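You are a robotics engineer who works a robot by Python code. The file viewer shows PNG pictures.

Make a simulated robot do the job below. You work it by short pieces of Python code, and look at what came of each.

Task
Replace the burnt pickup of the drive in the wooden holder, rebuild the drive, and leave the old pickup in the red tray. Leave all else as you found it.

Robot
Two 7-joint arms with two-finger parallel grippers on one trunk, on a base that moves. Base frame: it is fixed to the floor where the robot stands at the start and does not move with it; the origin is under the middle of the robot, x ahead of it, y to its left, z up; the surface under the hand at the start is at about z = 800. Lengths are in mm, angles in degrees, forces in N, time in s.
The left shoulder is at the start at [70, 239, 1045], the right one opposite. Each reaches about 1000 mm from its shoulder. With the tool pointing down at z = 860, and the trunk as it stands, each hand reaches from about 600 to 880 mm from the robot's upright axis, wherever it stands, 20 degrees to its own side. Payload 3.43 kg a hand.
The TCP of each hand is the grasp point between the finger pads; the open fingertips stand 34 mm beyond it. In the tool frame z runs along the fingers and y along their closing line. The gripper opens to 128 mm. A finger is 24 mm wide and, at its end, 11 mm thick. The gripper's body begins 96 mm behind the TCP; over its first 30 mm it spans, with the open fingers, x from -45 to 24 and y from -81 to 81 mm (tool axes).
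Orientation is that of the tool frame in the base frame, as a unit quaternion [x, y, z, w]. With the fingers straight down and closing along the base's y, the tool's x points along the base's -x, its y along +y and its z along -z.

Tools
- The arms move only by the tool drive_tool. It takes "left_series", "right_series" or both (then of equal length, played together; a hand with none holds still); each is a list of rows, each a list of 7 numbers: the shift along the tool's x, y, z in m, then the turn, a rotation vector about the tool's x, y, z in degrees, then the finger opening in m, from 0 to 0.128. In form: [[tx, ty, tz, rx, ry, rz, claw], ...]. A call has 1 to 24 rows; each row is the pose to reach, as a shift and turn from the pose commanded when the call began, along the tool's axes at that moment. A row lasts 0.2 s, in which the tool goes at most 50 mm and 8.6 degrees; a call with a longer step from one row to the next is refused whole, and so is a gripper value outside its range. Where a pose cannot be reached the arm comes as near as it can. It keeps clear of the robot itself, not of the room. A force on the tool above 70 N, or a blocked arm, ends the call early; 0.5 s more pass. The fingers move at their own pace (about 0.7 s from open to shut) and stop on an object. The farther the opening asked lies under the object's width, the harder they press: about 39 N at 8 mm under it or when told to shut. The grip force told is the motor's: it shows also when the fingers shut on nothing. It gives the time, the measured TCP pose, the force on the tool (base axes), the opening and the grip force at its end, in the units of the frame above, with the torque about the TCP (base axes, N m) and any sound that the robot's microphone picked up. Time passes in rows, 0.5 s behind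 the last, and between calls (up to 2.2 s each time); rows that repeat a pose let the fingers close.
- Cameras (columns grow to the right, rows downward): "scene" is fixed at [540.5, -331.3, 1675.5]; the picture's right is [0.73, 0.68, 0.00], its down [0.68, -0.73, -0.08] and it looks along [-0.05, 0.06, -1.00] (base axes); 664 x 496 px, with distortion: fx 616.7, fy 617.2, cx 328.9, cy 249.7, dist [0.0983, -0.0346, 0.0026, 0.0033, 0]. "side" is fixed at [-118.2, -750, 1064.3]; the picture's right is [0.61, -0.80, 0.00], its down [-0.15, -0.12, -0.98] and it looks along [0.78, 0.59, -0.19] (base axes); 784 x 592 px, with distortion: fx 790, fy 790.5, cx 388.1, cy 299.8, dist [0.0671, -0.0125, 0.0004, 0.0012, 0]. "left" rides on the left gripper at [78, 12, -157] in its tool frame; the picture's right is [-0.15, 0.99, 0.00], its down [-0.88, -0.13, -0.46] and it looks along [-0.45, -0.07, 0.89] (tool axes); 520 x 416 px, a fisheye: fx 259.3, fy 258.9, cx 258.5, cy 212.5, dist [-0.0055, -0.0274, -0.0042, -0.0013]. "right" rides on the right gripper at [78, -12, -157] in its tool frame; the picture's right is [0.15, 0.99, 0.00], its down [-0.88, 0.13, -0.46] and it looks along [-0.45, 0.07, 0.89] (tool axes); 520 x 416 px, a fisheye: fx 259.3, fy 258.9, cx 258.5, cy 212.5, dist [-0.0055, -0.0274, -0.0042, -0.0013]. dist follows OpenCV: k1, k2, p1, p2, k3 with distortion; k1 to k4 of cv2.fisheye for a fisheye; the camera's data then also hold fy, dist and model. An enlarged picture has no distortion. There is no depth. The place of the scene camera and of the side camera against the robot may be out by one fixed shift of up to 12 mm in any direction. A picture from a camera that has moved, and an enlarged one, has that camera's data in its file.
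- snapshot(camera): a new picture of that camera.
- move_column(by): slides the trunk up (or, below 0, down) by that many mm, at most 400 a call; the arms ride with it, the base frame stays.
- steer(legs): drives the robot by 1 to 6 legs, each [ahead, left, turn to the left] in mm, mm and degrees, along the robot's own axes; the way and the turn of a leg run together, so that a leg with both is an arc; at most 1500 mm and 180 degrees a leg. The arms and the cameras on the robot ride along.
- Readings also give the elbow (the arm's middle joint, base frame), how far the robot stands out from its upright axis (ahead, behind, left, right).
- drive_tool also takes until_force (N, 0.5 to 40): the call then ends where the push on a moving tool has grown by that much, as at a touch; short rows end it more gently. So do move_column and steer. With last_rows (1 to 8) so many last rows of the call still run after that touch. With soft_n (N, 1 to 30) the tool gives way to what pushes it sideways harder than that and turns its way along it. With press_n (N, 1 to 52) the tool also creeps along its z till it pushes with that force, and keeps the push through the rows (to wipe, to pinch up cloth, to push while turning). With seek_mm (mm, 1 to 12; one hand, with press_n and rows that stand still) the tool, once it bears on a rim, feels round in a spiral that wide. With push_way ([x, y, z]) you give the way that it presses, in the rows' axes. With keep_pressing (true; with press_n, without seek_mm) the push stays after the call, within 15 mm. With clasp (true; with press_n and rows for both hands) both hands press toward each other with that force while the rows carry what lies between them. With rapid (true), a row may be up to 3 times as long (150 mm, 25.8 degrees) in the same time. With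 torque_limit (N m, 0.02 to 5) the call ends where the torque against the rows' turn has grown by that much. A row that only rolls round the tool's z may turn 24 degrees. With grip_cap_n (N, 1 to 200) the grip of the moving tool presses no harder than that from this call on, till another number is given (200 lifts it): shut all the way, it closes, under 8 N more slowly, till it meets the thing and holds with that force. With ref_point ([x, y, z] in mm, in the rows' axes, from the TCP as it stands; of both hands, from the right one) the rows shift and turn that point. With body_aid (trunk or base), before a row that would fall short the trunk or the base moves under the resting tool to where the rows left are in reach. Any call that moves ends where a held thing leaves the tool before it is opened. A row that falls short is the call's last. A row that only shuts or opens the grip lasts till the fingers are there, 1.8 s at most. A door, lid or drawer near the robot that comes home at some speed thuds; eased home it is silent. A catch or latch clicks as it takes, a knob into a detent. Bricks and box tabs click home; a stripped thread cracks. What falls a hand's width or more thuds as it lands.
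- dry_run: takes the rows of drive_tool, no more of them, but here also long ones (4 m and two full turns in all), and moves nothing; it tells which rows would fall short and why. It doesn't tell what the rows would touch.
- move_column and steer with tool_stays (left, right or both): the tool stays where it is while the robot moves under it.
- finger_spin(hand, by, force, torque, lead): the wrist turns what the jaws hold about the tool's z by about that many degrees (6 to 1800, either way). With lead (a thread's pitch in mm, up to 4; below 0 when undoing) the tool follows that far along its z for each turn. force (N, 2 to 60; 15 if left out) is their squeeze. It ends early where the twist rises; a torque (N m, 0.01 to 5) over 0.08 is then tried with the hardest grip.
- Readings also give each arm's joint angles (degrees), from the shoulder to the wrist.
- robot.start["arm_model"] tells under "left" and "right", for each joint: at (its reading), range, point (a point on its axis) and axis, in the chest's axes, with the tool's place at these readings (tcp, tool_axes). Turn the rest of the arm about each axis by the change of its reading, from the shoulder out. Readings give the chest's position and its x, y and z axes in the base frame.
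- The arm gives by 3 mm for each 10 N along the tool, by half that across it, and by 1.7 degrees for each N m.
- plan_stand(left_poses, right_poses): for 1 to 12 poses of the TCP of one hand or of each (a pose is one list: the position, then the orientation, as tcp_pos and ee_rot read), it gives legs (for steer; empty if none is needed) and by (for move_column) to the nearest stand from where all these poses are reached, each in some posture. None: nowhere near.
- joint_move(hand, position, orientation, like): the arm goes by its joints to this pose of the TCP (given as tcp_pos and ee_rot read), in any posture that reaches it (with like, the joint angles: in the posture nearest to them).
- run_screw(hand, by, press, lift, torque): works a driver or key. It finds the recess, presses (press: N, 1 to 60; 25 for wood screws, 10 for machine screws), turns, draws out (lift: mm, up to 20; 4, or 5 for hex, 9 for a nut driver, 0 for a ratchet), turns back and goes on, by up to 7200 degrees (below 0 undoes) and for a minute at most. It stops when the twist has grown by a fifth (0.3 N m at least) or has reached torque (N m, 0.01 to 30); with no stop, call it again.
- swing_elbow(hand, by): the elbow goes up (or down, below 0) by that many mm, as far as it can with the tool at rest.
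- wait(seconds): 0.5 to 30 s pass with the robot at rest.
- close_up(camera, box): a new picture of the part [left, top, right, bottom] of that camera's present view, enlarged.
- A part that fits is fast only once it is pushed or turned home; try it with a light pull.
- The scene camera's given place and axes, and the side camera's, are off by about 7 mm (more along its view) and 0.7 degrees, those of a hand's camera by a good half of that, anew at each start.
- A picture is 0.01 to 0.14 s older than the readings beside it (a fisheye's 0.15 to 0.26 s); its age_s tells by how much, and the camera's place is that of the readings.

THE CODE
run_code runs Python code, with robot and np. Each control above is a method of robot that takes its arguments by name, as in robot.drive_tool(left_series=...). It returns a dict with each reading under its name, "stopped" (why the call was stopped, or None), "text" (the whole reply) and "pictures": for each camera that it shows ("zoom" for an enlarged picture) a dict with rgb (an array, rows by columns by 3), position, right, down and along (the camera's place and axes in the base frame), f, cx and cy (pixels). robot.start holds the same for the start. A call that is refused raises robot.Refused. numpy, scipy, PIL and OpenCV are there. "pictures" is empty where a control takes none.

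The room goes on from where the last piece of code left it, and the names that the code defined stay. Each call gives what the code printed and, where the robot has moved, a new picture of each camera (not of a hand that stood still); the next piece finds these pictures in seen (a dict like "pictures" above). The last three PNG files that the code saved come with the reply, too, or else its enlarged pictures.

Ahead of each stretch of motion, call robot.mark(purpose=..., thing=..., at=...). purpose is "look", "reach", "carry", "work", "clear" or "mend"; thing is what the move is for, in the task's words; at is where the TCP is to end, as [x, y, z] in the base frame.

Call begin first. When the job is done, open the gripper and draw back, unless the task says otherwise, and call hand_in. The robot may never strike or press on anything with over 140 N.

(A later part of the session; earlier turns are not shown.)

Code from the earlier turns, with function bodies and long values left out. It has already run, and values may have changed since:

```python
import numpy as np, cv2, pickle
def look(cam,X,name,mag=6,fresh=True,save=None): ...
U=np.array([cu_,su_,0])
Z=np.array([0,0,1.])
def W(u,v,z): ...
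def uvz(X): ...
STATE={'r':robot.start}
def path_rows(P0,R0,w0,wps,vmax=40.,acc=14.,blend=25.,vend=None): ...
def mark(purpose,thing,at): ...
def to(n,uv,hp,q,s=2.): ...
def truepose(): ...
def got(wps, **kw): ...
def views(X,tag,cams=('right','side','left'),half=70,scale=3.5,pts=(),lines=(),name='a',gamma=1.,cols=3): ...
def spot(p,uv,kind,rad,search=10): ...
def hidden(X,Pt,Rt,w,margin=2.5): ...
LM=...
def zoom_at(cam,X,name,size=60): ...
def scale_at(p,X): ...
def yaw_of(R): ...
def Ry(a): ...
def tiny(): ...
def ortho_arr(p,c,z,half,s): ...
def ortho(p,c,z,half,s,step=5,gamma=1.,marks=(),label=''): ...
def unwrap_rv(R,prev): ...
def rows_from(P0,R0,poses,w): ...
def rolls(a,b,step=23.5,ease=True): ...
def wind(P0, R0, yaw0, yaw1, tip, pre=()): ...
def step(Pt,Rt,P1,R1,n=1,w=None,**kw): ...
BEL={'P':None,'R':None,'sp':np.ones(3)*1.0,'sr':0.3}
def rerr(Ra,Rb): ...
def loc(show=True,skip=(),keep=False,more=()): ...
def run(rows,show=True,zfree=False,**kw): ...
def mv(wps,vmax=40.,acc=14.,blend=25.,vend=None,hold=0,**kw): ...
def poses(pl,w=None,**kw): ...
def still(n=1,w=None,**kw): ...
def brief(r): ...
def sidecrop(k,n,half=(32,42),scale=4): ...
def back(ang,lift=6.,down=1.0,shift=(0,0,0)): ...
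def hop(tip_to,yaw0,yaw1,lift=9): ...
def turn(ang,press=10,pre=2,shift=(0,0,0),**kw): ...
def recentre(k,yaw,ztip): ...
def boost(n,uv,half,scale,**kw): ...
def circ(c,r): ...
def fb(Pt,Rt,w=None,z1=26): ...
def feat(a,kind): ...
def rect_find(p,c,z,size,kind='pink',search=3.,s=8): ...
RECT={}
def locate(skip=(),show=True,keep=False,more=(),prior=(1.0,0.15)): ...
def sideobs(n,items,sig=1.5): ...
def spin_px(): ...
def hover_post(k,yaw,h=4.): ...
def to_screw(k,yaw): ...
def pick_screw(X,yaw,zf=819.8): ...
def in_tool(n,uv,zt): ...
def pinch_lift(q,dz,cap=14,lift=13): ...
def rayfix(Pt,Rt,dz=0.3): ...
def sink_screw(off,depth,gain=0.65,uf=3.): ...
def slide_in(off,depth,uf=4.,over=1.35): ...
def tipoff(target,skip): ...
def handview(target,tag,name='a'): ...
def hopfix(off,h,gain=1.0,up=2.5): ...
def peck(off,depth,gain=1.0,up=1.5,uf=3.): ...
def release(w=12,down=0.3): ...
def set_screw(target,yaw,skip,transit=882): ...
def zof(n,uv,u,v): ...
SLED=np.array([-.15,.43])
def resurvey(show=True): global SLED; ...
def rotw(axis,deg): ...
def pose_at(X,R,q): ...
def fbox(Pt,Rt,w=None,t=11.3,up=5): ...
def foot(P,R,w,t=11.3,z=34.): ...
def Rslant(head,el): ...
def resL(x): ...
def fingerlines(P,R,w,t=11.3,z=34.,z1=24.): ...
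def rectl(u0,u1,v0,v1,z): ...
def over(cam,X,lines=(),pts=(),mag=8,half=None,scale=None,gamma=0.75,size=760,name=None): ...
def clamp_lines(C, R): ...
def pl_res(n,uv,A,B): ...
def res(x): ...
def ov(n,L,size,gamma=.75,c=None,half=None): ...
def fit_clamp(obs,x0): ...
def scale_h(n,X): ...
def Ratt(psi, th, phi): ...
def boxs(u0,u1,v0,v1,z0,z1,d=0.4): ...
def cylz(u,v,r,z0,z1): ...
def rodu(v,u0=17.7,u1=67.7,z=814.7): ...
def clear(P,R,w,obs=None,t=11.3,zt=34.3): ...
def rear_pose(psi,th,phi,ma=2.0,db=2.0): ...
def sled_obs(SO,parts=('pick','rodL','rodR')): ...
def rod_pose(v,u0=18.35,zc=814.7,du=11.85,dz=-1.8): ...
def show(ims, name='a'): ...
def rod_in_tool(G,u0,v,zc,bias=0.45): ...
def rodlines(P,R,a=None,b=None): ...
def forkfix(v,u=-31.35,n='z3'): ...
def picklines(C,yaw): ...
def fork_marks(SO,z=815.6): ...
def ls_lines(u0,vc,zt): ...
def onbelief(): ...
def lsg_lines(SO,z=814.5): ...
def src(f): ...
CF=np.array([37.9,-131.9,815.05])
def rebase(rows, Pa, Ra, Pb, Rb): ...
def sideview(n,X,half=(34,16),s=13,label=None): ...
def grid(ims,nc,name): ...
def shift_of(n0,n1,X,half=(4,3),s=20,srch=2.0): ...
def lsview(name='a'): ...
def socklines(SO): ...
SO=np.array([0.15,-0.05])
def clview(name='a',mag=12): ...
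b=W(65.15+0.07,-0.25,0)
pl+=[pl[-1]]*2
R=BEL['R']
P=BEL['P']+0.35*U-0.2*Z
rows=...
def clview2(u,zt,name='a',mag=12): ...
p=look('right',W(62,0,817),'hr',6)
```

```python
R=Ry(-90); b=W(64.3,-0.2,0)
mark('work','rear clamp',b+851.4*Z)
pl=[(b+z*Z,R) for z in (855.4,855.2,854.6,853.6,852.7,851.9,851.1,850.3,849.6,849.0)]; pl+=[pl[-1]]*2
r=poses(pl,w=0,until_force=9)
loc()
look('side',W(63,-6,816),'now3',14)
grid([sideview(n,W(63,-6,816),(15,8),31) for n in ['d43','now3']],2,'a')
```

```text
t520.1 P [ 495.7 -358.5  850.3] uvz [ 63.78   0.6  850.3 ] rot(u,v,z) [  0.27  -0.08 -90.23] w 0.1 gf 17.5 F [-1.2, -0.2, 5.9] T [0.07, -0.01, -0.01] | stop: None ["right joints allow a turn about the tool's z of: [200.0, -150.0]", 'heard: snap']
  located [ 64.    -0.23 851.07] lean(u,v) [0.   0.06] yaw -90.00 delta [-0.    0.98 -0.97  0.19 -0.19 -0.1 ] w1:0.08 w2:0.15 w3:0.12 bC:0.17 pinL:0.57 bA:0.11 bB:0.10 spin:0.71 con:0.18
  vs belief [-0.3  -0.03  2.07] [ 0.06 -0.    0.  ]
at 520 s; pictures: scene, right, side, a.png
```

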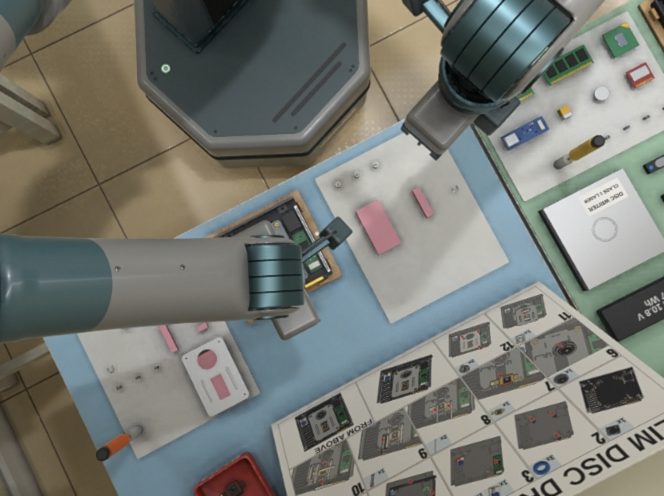

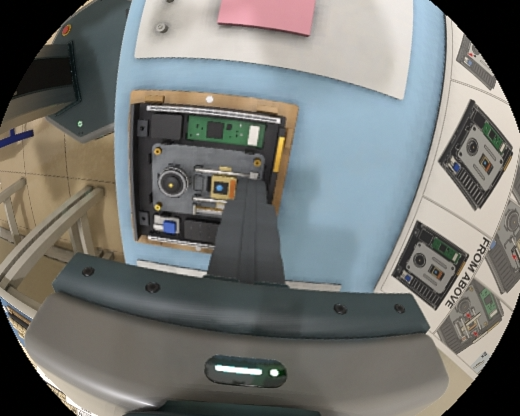

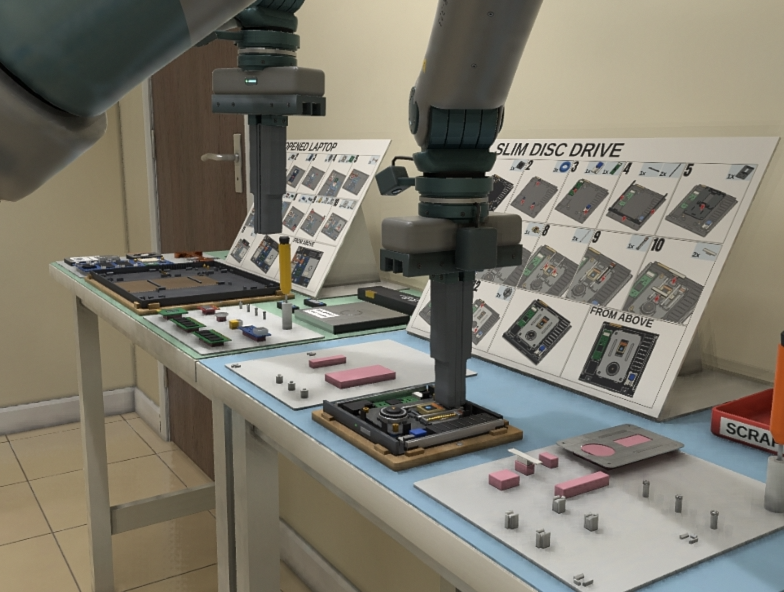

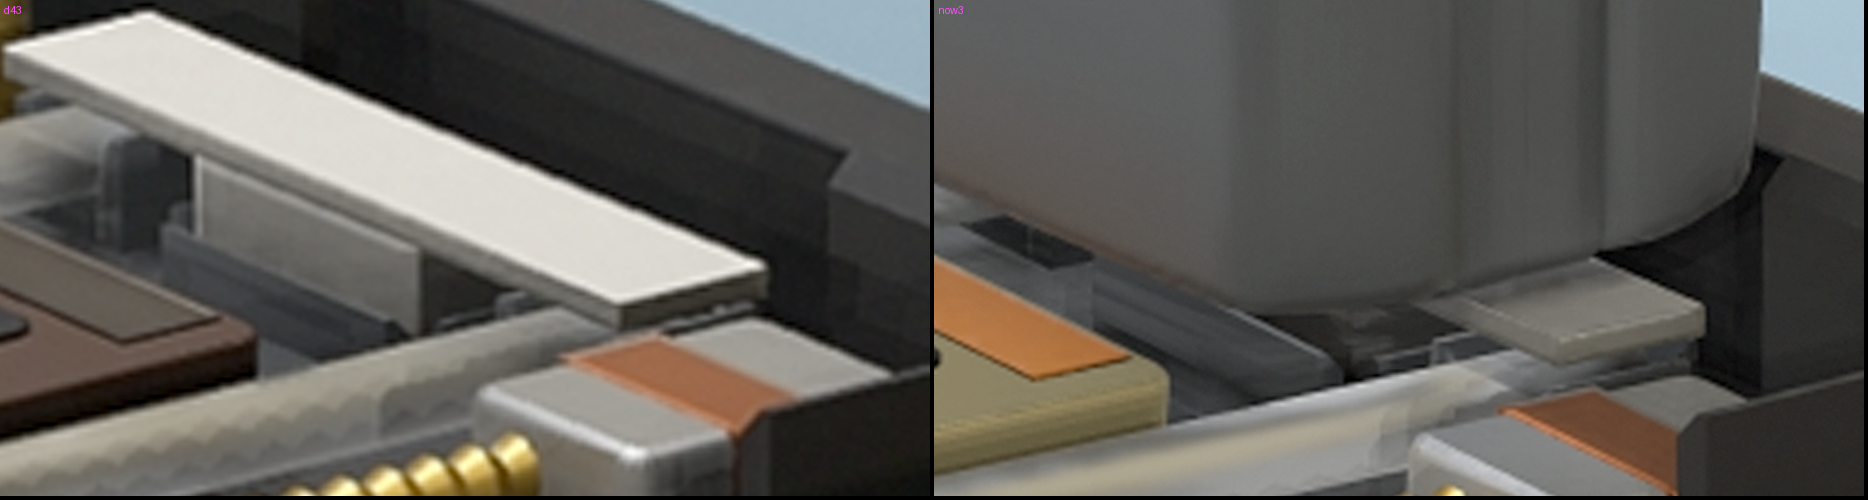

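```python
R0=BEL['R']; P0=BEL['P']-1.9*Z
up=rows_from(P0,R0,[(P0+d*Z,R0) for d in (1.0,2.2,3.4,5.0,8.0)],0)
P2=P0+8*Z; tgt=W(CF[0],CF[1],849.5)
tail=path_rows(P2,R0,0,[(P2+14*Z,R0,0),(W(CF[0]+2,CF[1]+6,876),Ry(-4),40),(tgt,Ry(0),40)],vmax=46,acc=14,blend=14,vend=3)
rows=up+rebase(tail,P2,R0,P0,R0); print(len(rows)); rows+=[rows[-1]]*min(3,24-len(rows))
BEL['P']=P0; BEL['sp']=np.array([.5,.5,1.0])
mark('reach','front clamp',tgt)
r=run(rows)
resurvey()
RECT['f2']=((8.2,14.0),'pink'); RECT['f3']=((47.9,8.8),'pink'); LM.update({'hole':('dark',2.0)}) if False else None
loc(show=2)
L=fingerlines(BEL['P'],BEL['R'],r['right_grip_width'])+clamp_lines(W(*CF),np.eye(3))[:1]
show([over('side',W(CF[0],CF[1],815),L,mag=9,size=1000),over('right',W(*CF),L,mag=5,size=860)],'a')
p=look('scene',W(35,0,815),'sc2',6)
show([ortho(p,(43,0),816.15,(30,30),14,step=5,gamma=.75,marks=[[(43+SLED[0]+a,SLED[1]+b) for a,b in[(-10,-10),(10,-10),(10,10),(-10,10),(-10,-10)]]]+socklines(SLED)),sideview(look('side',W(36,-10,815),'now',6),W(40,-10,815),(34,14),15)],'b')
```

```text
20
t524.8 P [ 425.8 -473.5  849.1] uvz [  37.73 -131.43  849.1 ] rot(u,v,z) [-0.32 -0.17 -0.15] w 40.2 gf 0.1 F [0.6, 0.0, 0.6] T [0.01, 0.01, -0.01] | stop: None ["right joints allow a turn about the tool's z of: [320.0, -50.0]"]
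survey bA -0.57 +0.55 | bB -0.44 +0.56 | bC -0.43 +0.35 | w1 -0.38 +0.46 | w2 -0.39 +0.38 | w3 -0.36 +0.34 | spin -0.59 +0.39 SLED [-0.28  0.3 ]
rejected pinL 0.0
  located [  37.36 -130.82  848.26] lean(u,v) [ 0.04 -0.46] yaw -0.14 delta [ 0.16  1.35 -0.74  0.14 -0.12  0.01] pinR:0.04 w1:0.28 w2:0.23 w3:0.21 bC:0.15 bA:0.06 bB:0.08 spin:0.12 f5:0.29 con:0.13 f2:0.11
  vs belief [-0.54  1.08 -1.24] [-0.46 -0.04 -0.14]
at 525 s; pictures: scene, right, side, a.png, b.png
```

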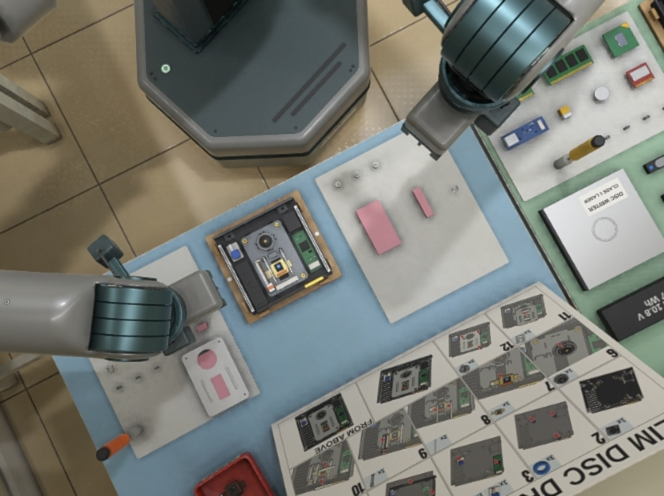

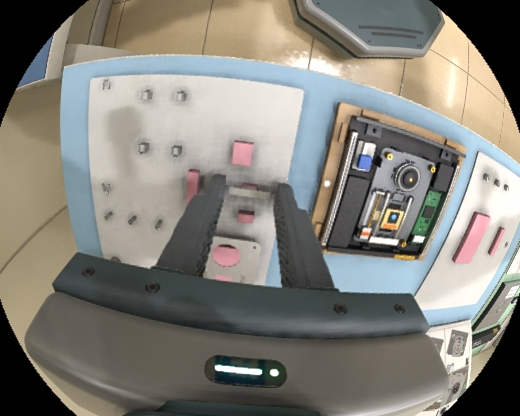

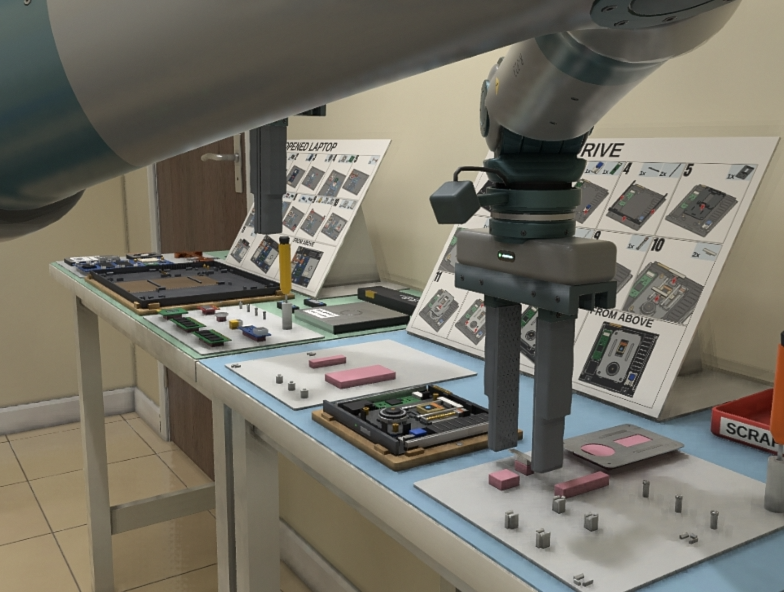

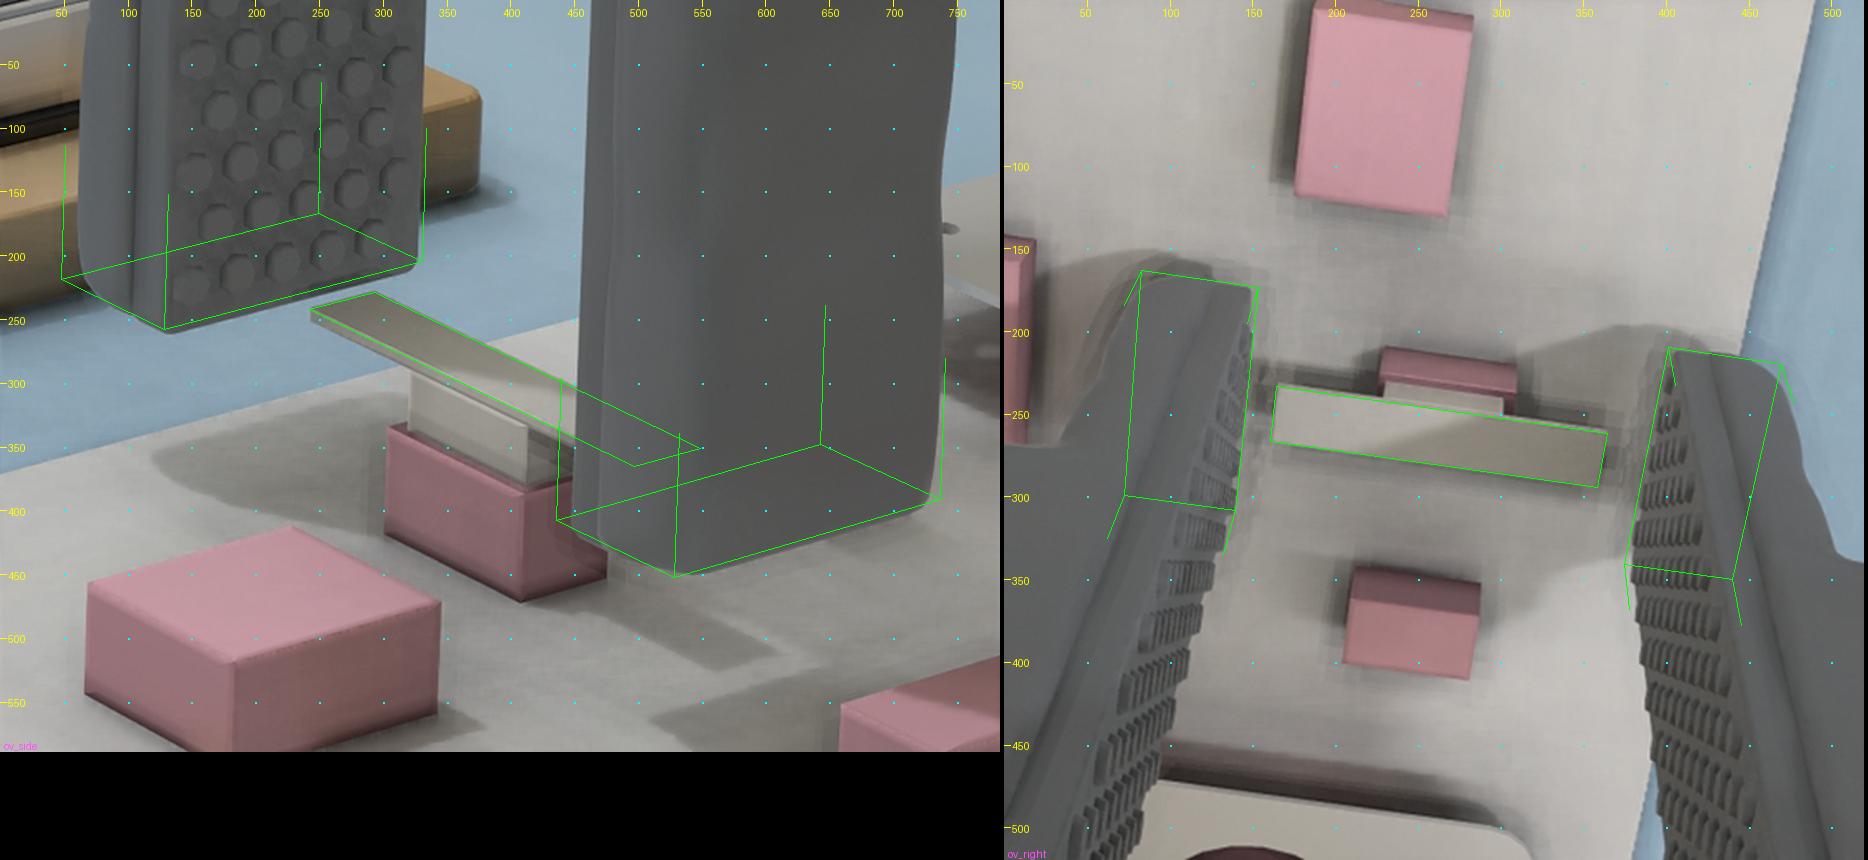

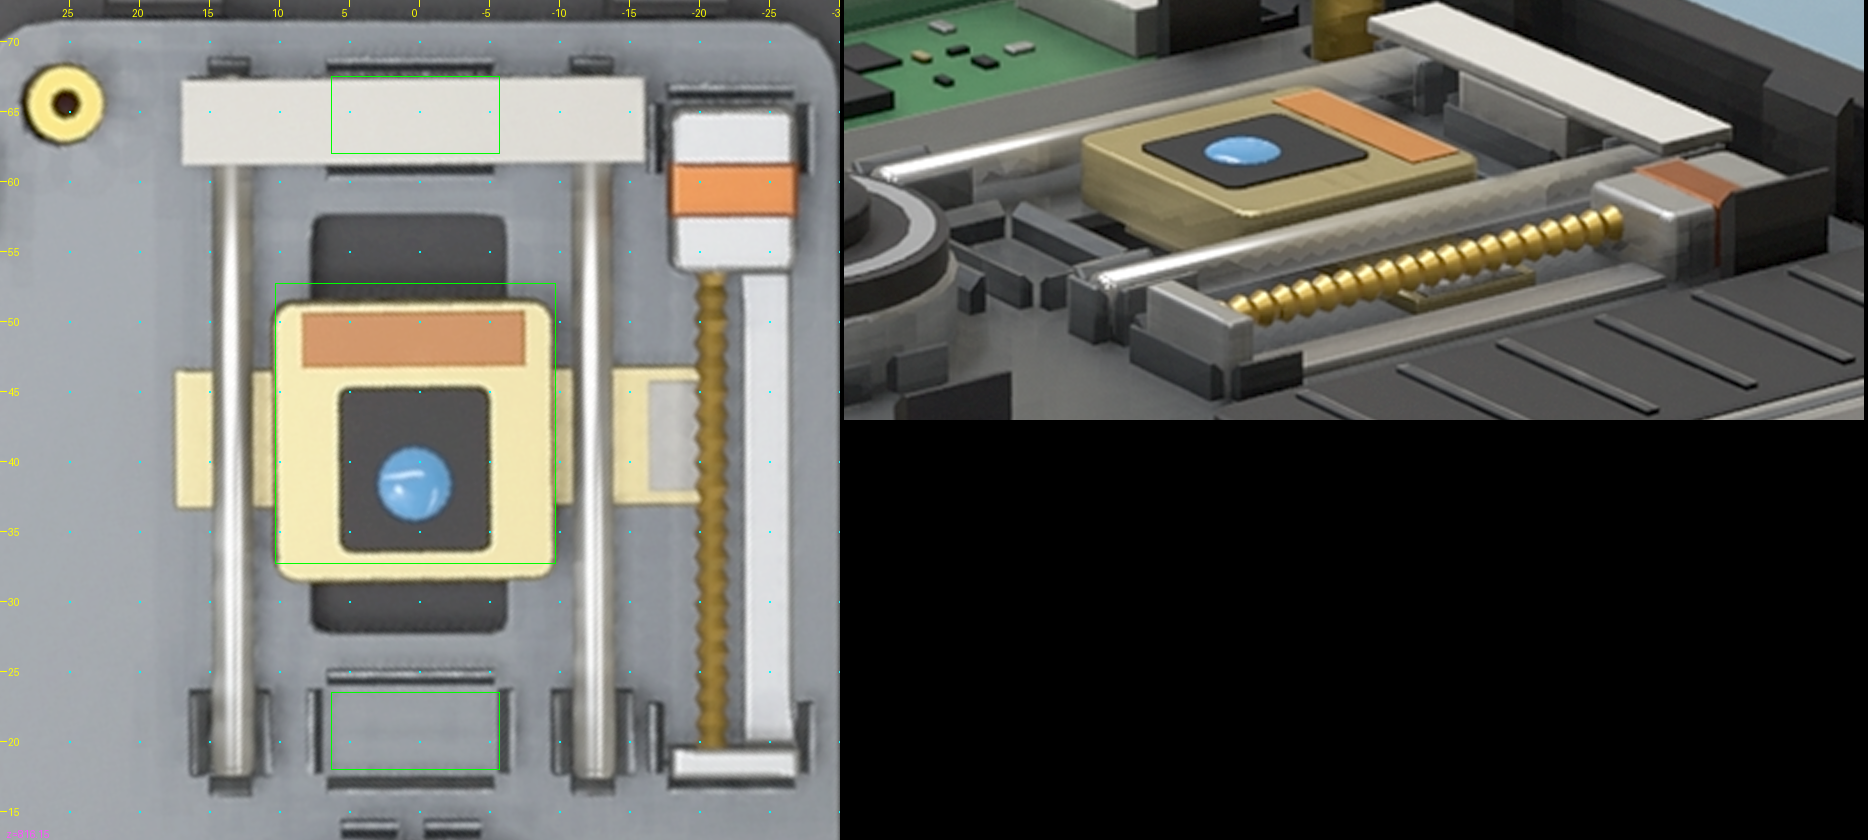

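```python
SO=np.array([-0.45,0.5])
R=Ry(0); Pg=W(37.9,-131.75,846.9)
mark('reach','front clamp',Pg)
rows=rows_from(BEL['P'],BEL['R'],[(Pg+0.5*Z,R),(Pg,R),(Pg,R)],40)+rows_from(BEL['P'],BEL['R'],[(Pg,R)]*4,29)
r=run(rows,grip_cap_n=16)
loc()
L=fingerlines(BEL['P'],BEL['R'],r['right_grip_width'])+clamp_lines(W(*CF),np.eye(3))
show([over('side',W(CF[0],CF[1],815),L,mag=9,size=1000),over('right',W(*CF),L[-7:-6],mag=5,size=860)],'a')
```

```text
t526.7 P [ 425.5 -473.9  848.7] uvz [  37.58 -131.91  848.7 ] rot(u,v,z) [ 0.13 -0.09 -0.15] w 32.4 gf 14.0 F [-0.1, 0.0, 1.2] T [0.0, 0.0, 0.03] | stop: None ["right joints allow a turn about the tool's z of: [320.0, -50.0]"]
  located [  37.64 -131.38  847.57] lean(u,v) [-0.01  0.17] yaw -0.14 delta [-0.19  0.9  -0.37  0.19 -0.05 -0.07] pinR:0.07 w1:0.30 w2:0.26 w3:0.25 bC:0.15 bA:0.08 bB:0.09 spin:0.13 f5:0.21 con:0.22 f2:0.07
  vs belief [-0.26  0.37  0.67] [ 0.17  0.01 -0.14]
at 527 s; pictures: scene, right, side, a.png
```

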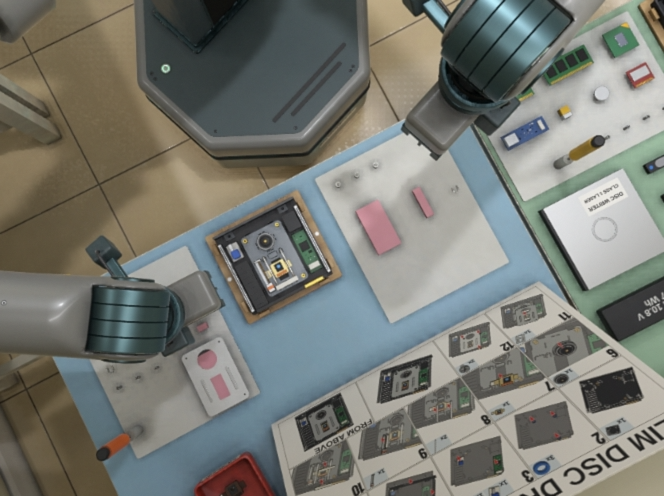

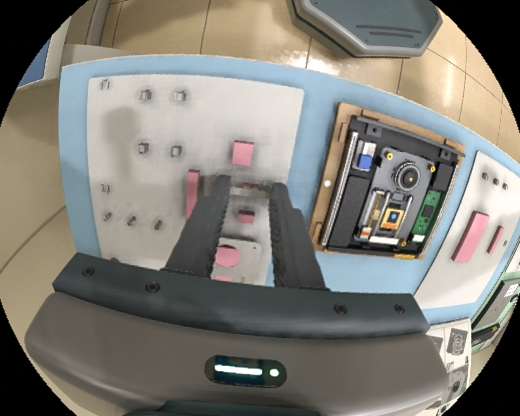

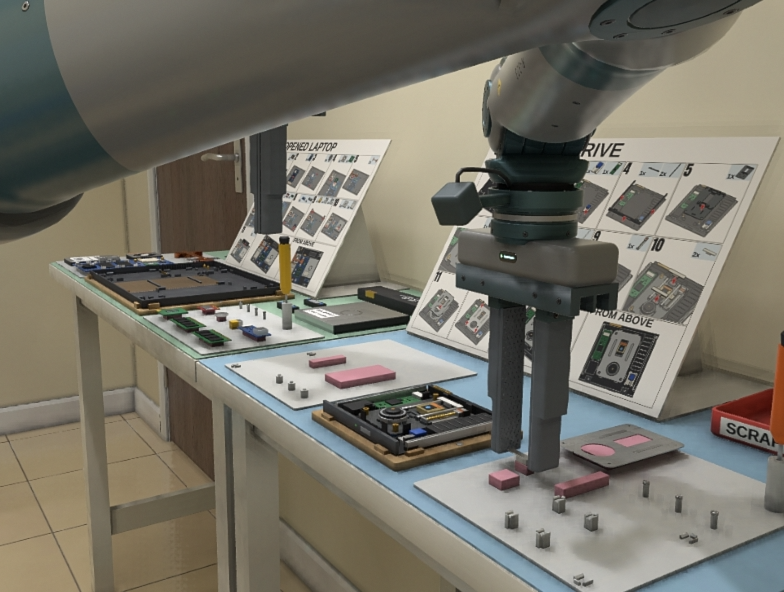

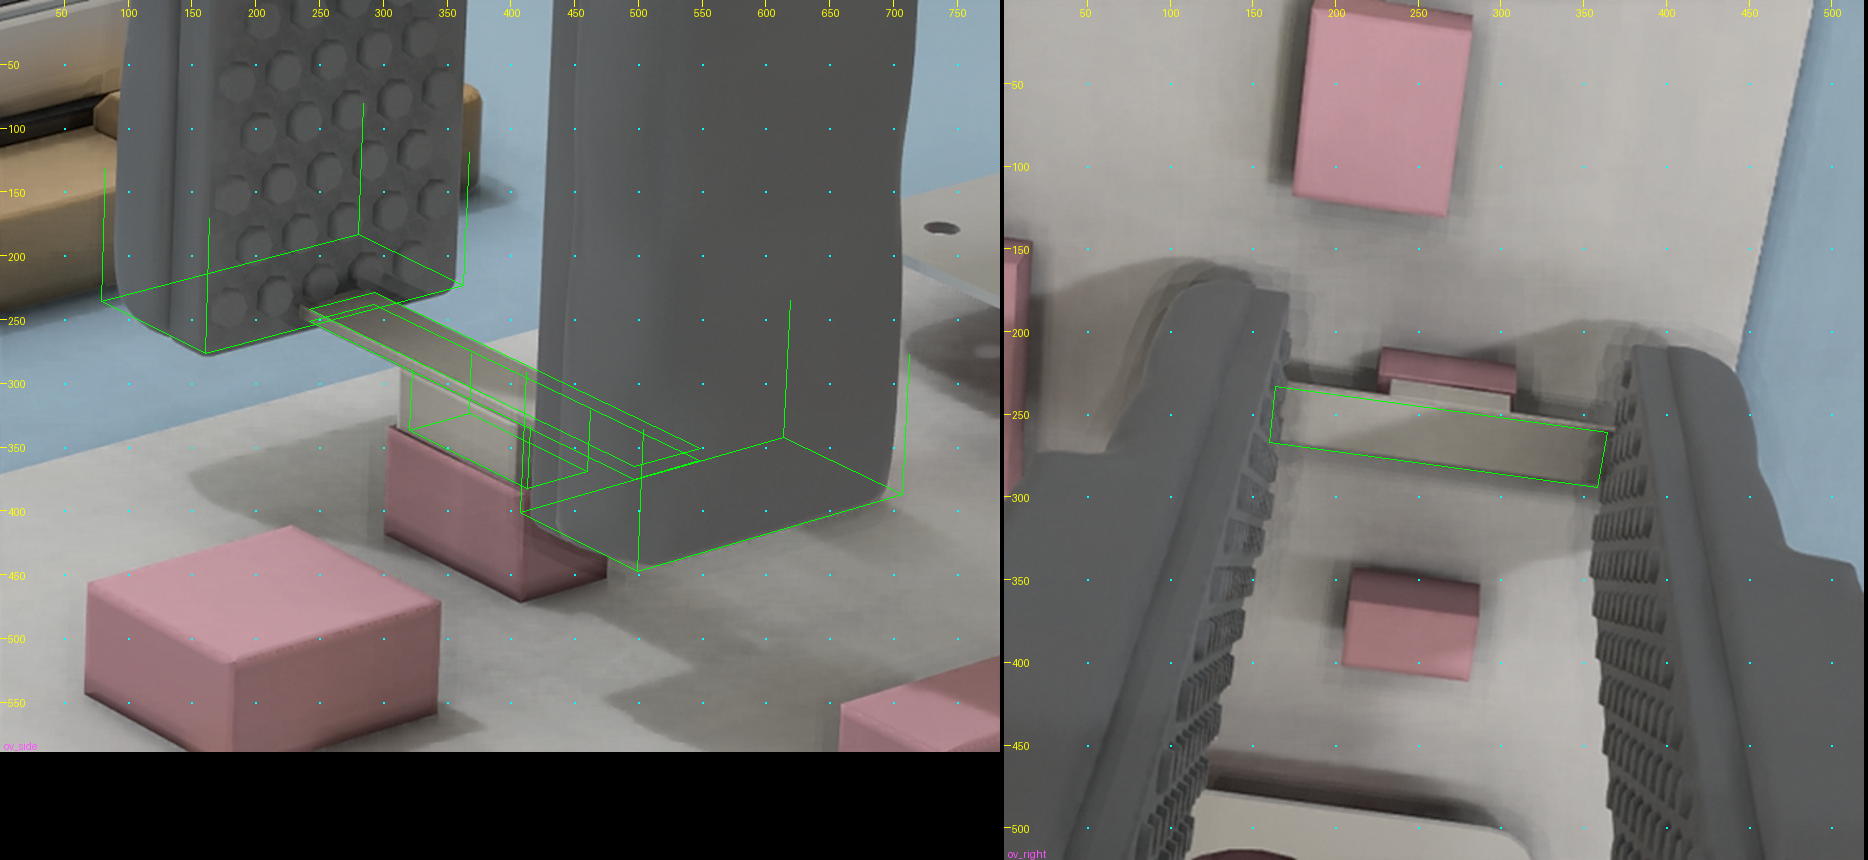

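```python
CLT=BEL['R'].T@(W(37.65,-131.2,815.05)-BEL['P']); print(CLT)
R=Ry(0); Tn=W(27.6,0.5,823.5)-R@CLT; print(uvz(Tn))
mark('carry','front clamp',Tn)
r=mv([(BEL['P']+22*Z,R,29),(Tn+15*Z,R,29),(Tn,R,29)],vmax=26,acc=7,blend=14,vend=3,hold=3)
loc(); clview()
```

```text
[-0.02  0.08 32.52]
[ 27.58   0.42 856.02]
t529.4 P [ 460.7 -346.2  856.6] uvz [ 26.68   0.1  856.6 ] rot(u,v,z) [ 0.25 -0.07  0.32] w 32.4 gf 14.0 F [-0.1, -0.7, 0.3] T [-0.01, -0.01, 0.0] | stop: None ["right joints allow a turn about the tool's z of: [290.0, -70.0]"]
  located [ 27.07   0.1  856.2 ] lean(u,v) [0.01 0.11] yaw 0.33 delta [ 0.77  0.41 -0.8   0.22 -0.06 -0.03] pinR:0.20 w1:0.16 pinL:0.08 bA:3.01 bB:0.14 spin:0.24 f5:0.22 f2:0.07 f3:0.08
  vs belief [-0.51 -0.32  0.17] [ 0.11 -0.01  0.33]
clamp top [ 27.09   0.25 823.67]
at 529 s; pictures: scene, right, side, a.png
```

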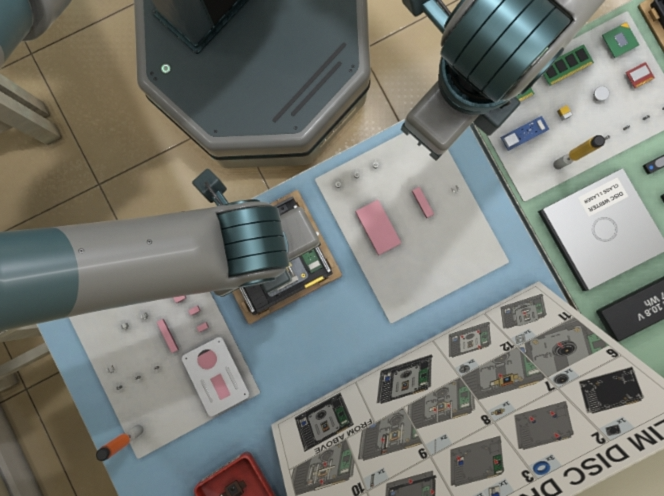

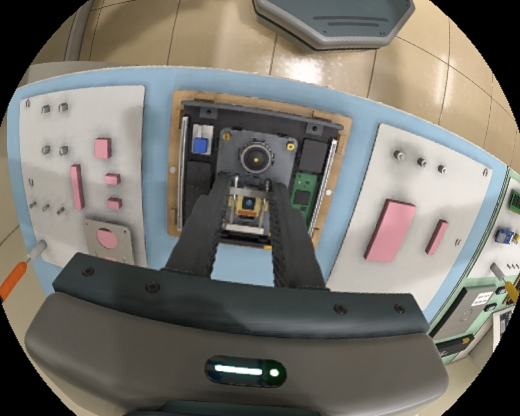

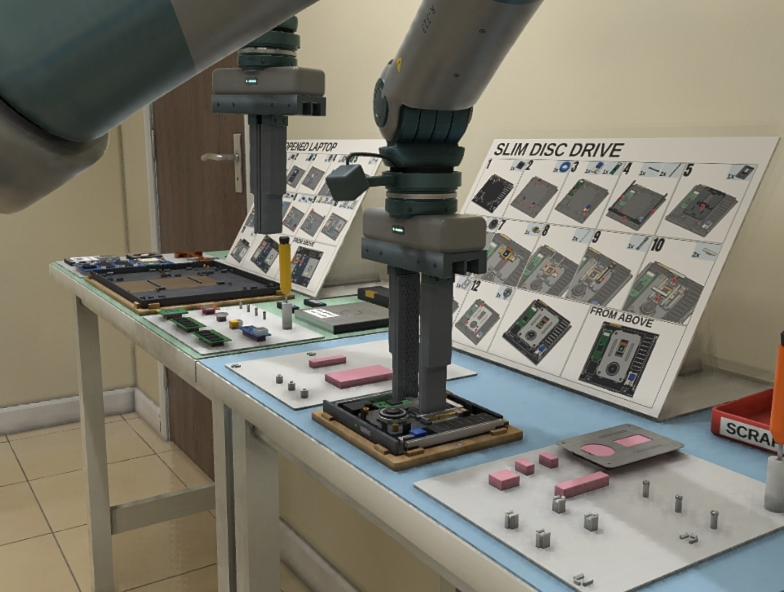

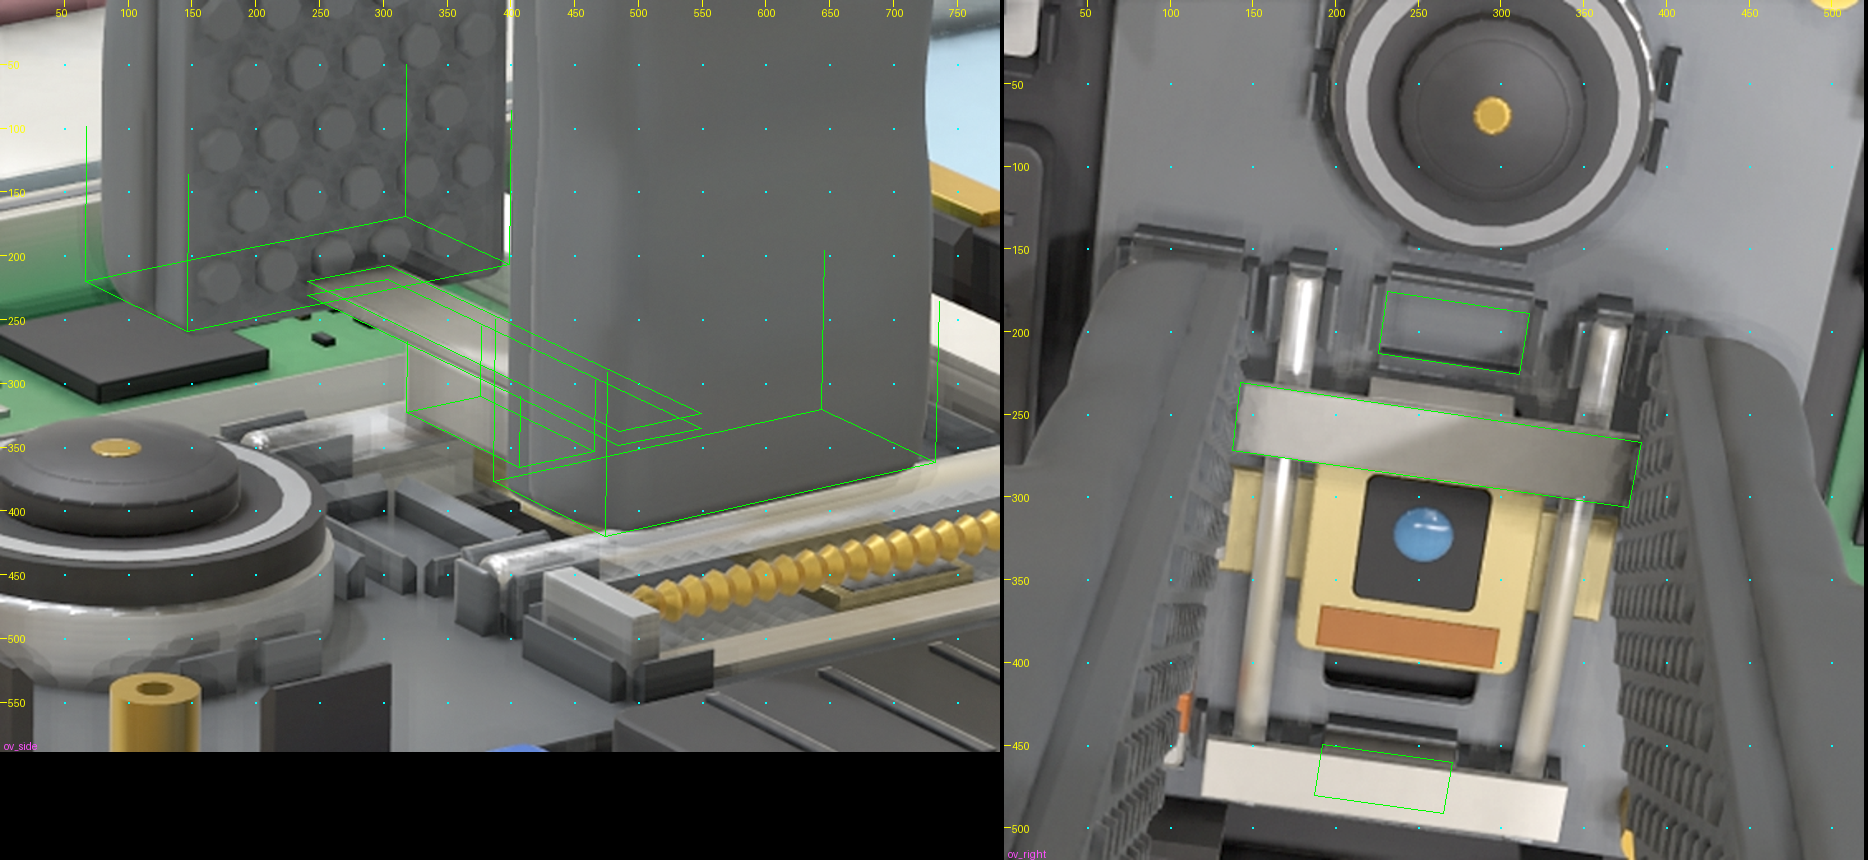

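```python
R=Ry(0); f=lambda u,z:(W(u,0.45,z)-R@CLT,R)
mark('mend','new pickup',f(29.9,820.4)[0])
r=poses([f(27.6,822.6),f(27.9,821.2),f(28.1,820.4),f(28.7,820.3),f(29.4,820.3),f(29.9,820.3),f(29.9,820.3),f(29.9,820.3)])
loc(skip=('bA',)); clview()
def pickview(cam='right',name='b'):
    p=look(cam,W(43,0,816),'hr',6)
    c,ok,q=rect_find(p,(43+SO[0],SO[1]),816.15,(19.6,19.6),'gold',search=2.5); print('pickup',c,c-SO,ok)
    show([ortho(p,(43,0),816.15,(28,20),16,step=5,gamma=.75,marks=[[(43+SO[0]+a,SO[1]+b) for a,b in[(-10,-10),(10,-10),(10,10),(-10,10),(-10,-10)]]])],name)
pickview()
```

```text
t531.1 P [ 463.  -348.2  852.5] uvz [ 29.53  -0.98 852.5 ] rot(u,v,z) [ 0.34  0.06 -0.15] w 32.4 gf 13.8 F [-1.3, -0.1, 0.4] T [0.01, -0.04, 0.06] | stop: None ["right joints allow a turn about the tool's z of: [290.0, -70.0]"]
  located [ 29.44  -0.5  853.03] lean(u,v) [-0.06  0.15] yaw -0.12 delta [ 1.39  0.45 -0.51  0.1  -0.04 -0.06] pinR:0.15 w1:0.25 pinL:0.06 bB:0.04 spin:0.15 f5:0.17 f2:0.05 f3:0.10
  vs belief [-0.45 -0.87  0.21] [ 0.15  0.06 -0.12]
clamp top [ 29.42  -0.34 820.51]
pickup [42.35  0.42] [42.8  -0.08] False
at 531 s; pictures: scene, right, side, a.png, b.png
```

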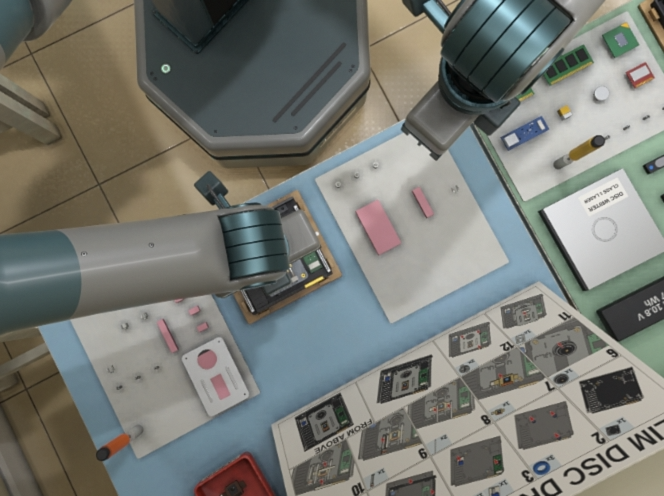

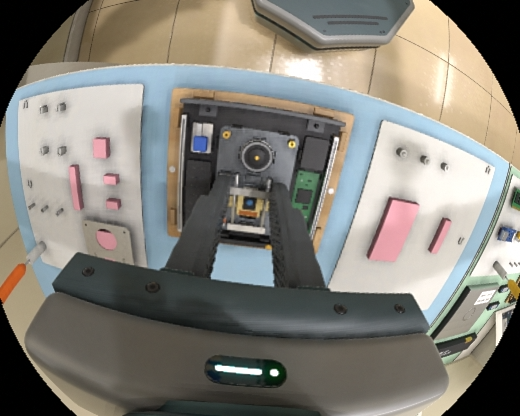

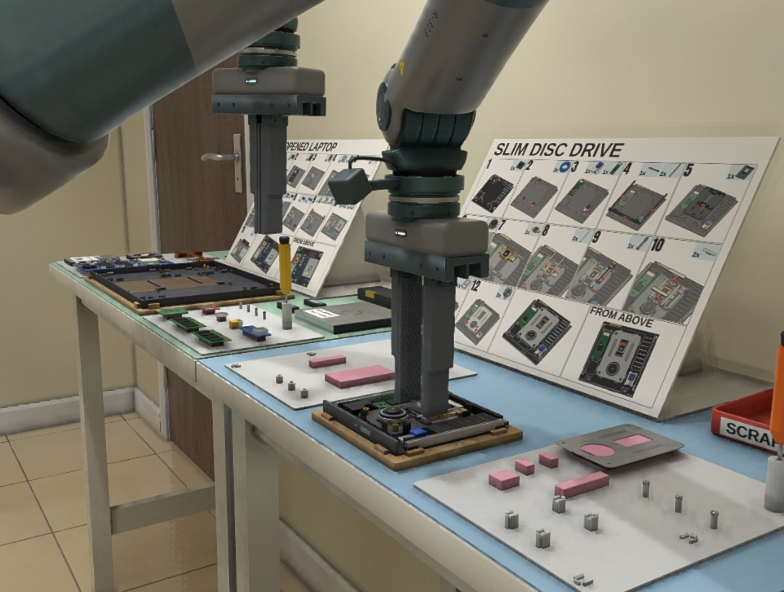

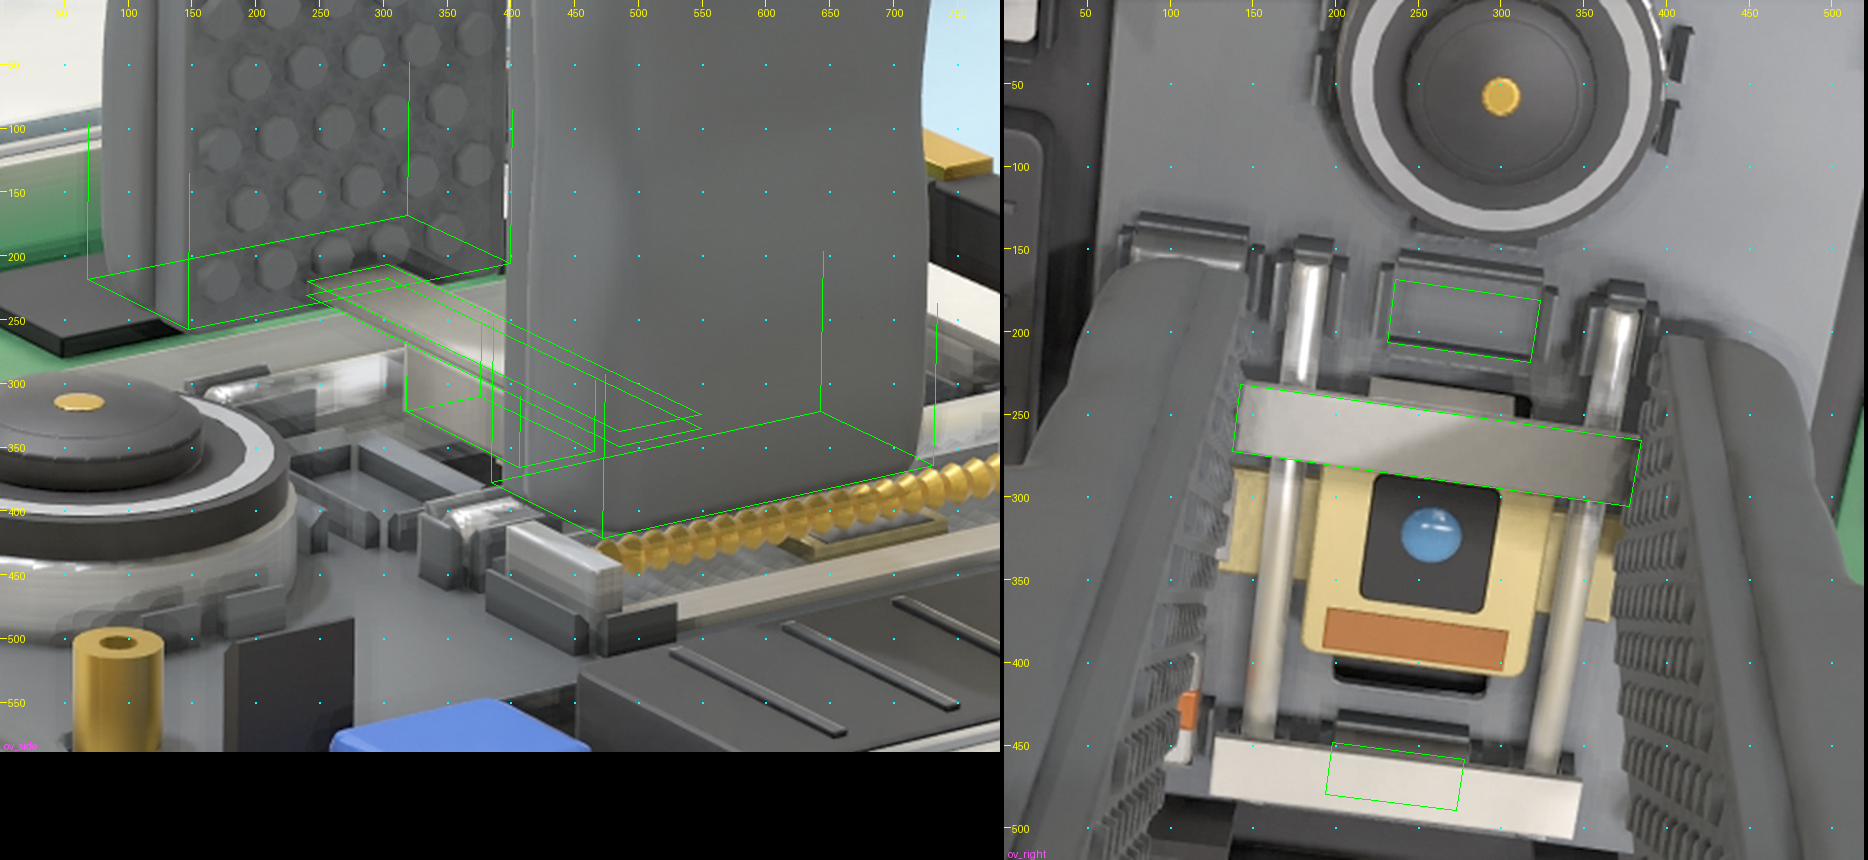

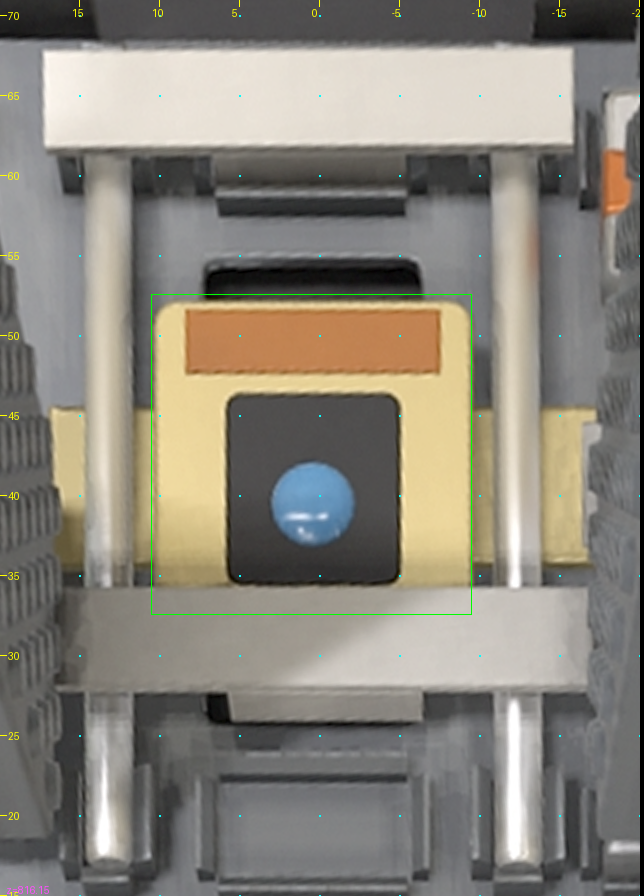

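```python
R=Ry(0); f=lambda u,v,z:(W(u,v,z)-R@CLT,R)
mark('carry','front clamp',f(20.55,.5,818.8)[0])
r=poses([f(30.0,-.1,820.5),f(29.9,0,820.6),f(28.5,.2,822.0),f(25,.4,822.6),f(21.8,.5,822.4),f(20.5,.5,821.6),f(20.4,.5,820.9),f(20.4,.5,820.8),f(20.4,.5,820.8)])
loc(skip=('bA',)); clview(); pickview()
```

```text
t533.0 P [ 454.3 -344.8  854. ] uvz [ 20.19  -0.79 854.  ] rot(u,v,z) [ 0.34  0.06 -0.15] w 32.4 gf 13.2 F [0.3, -0.7, 0.5] T [0.02, 0.02, 0.03] | stop: None ["right joints allow a turn about the tool's z of: [290.0, -70.0]"]
  located [ 21.29   0.54 853.98] lean(u,v) [-0.    0.15] yaw -0.10 delta [ 0.65  0.7  -0.01  0.11 -0.07 -0.02] pinR:0.09 w1:0.30 pinL:0.06 bB:0.06 spin:0.13 f5:0.05 f2:0.13 f3:0.12
  vs belief [0.9  0.12 0.65] [ 0.15  0.   -0.1 ]
clamp top [ 21.3    0.71 821.46]
pickup [43.09  0.56] [43.54  0.06] False
at 533 s; pictures: scene, right, side, a.png, b.png
```

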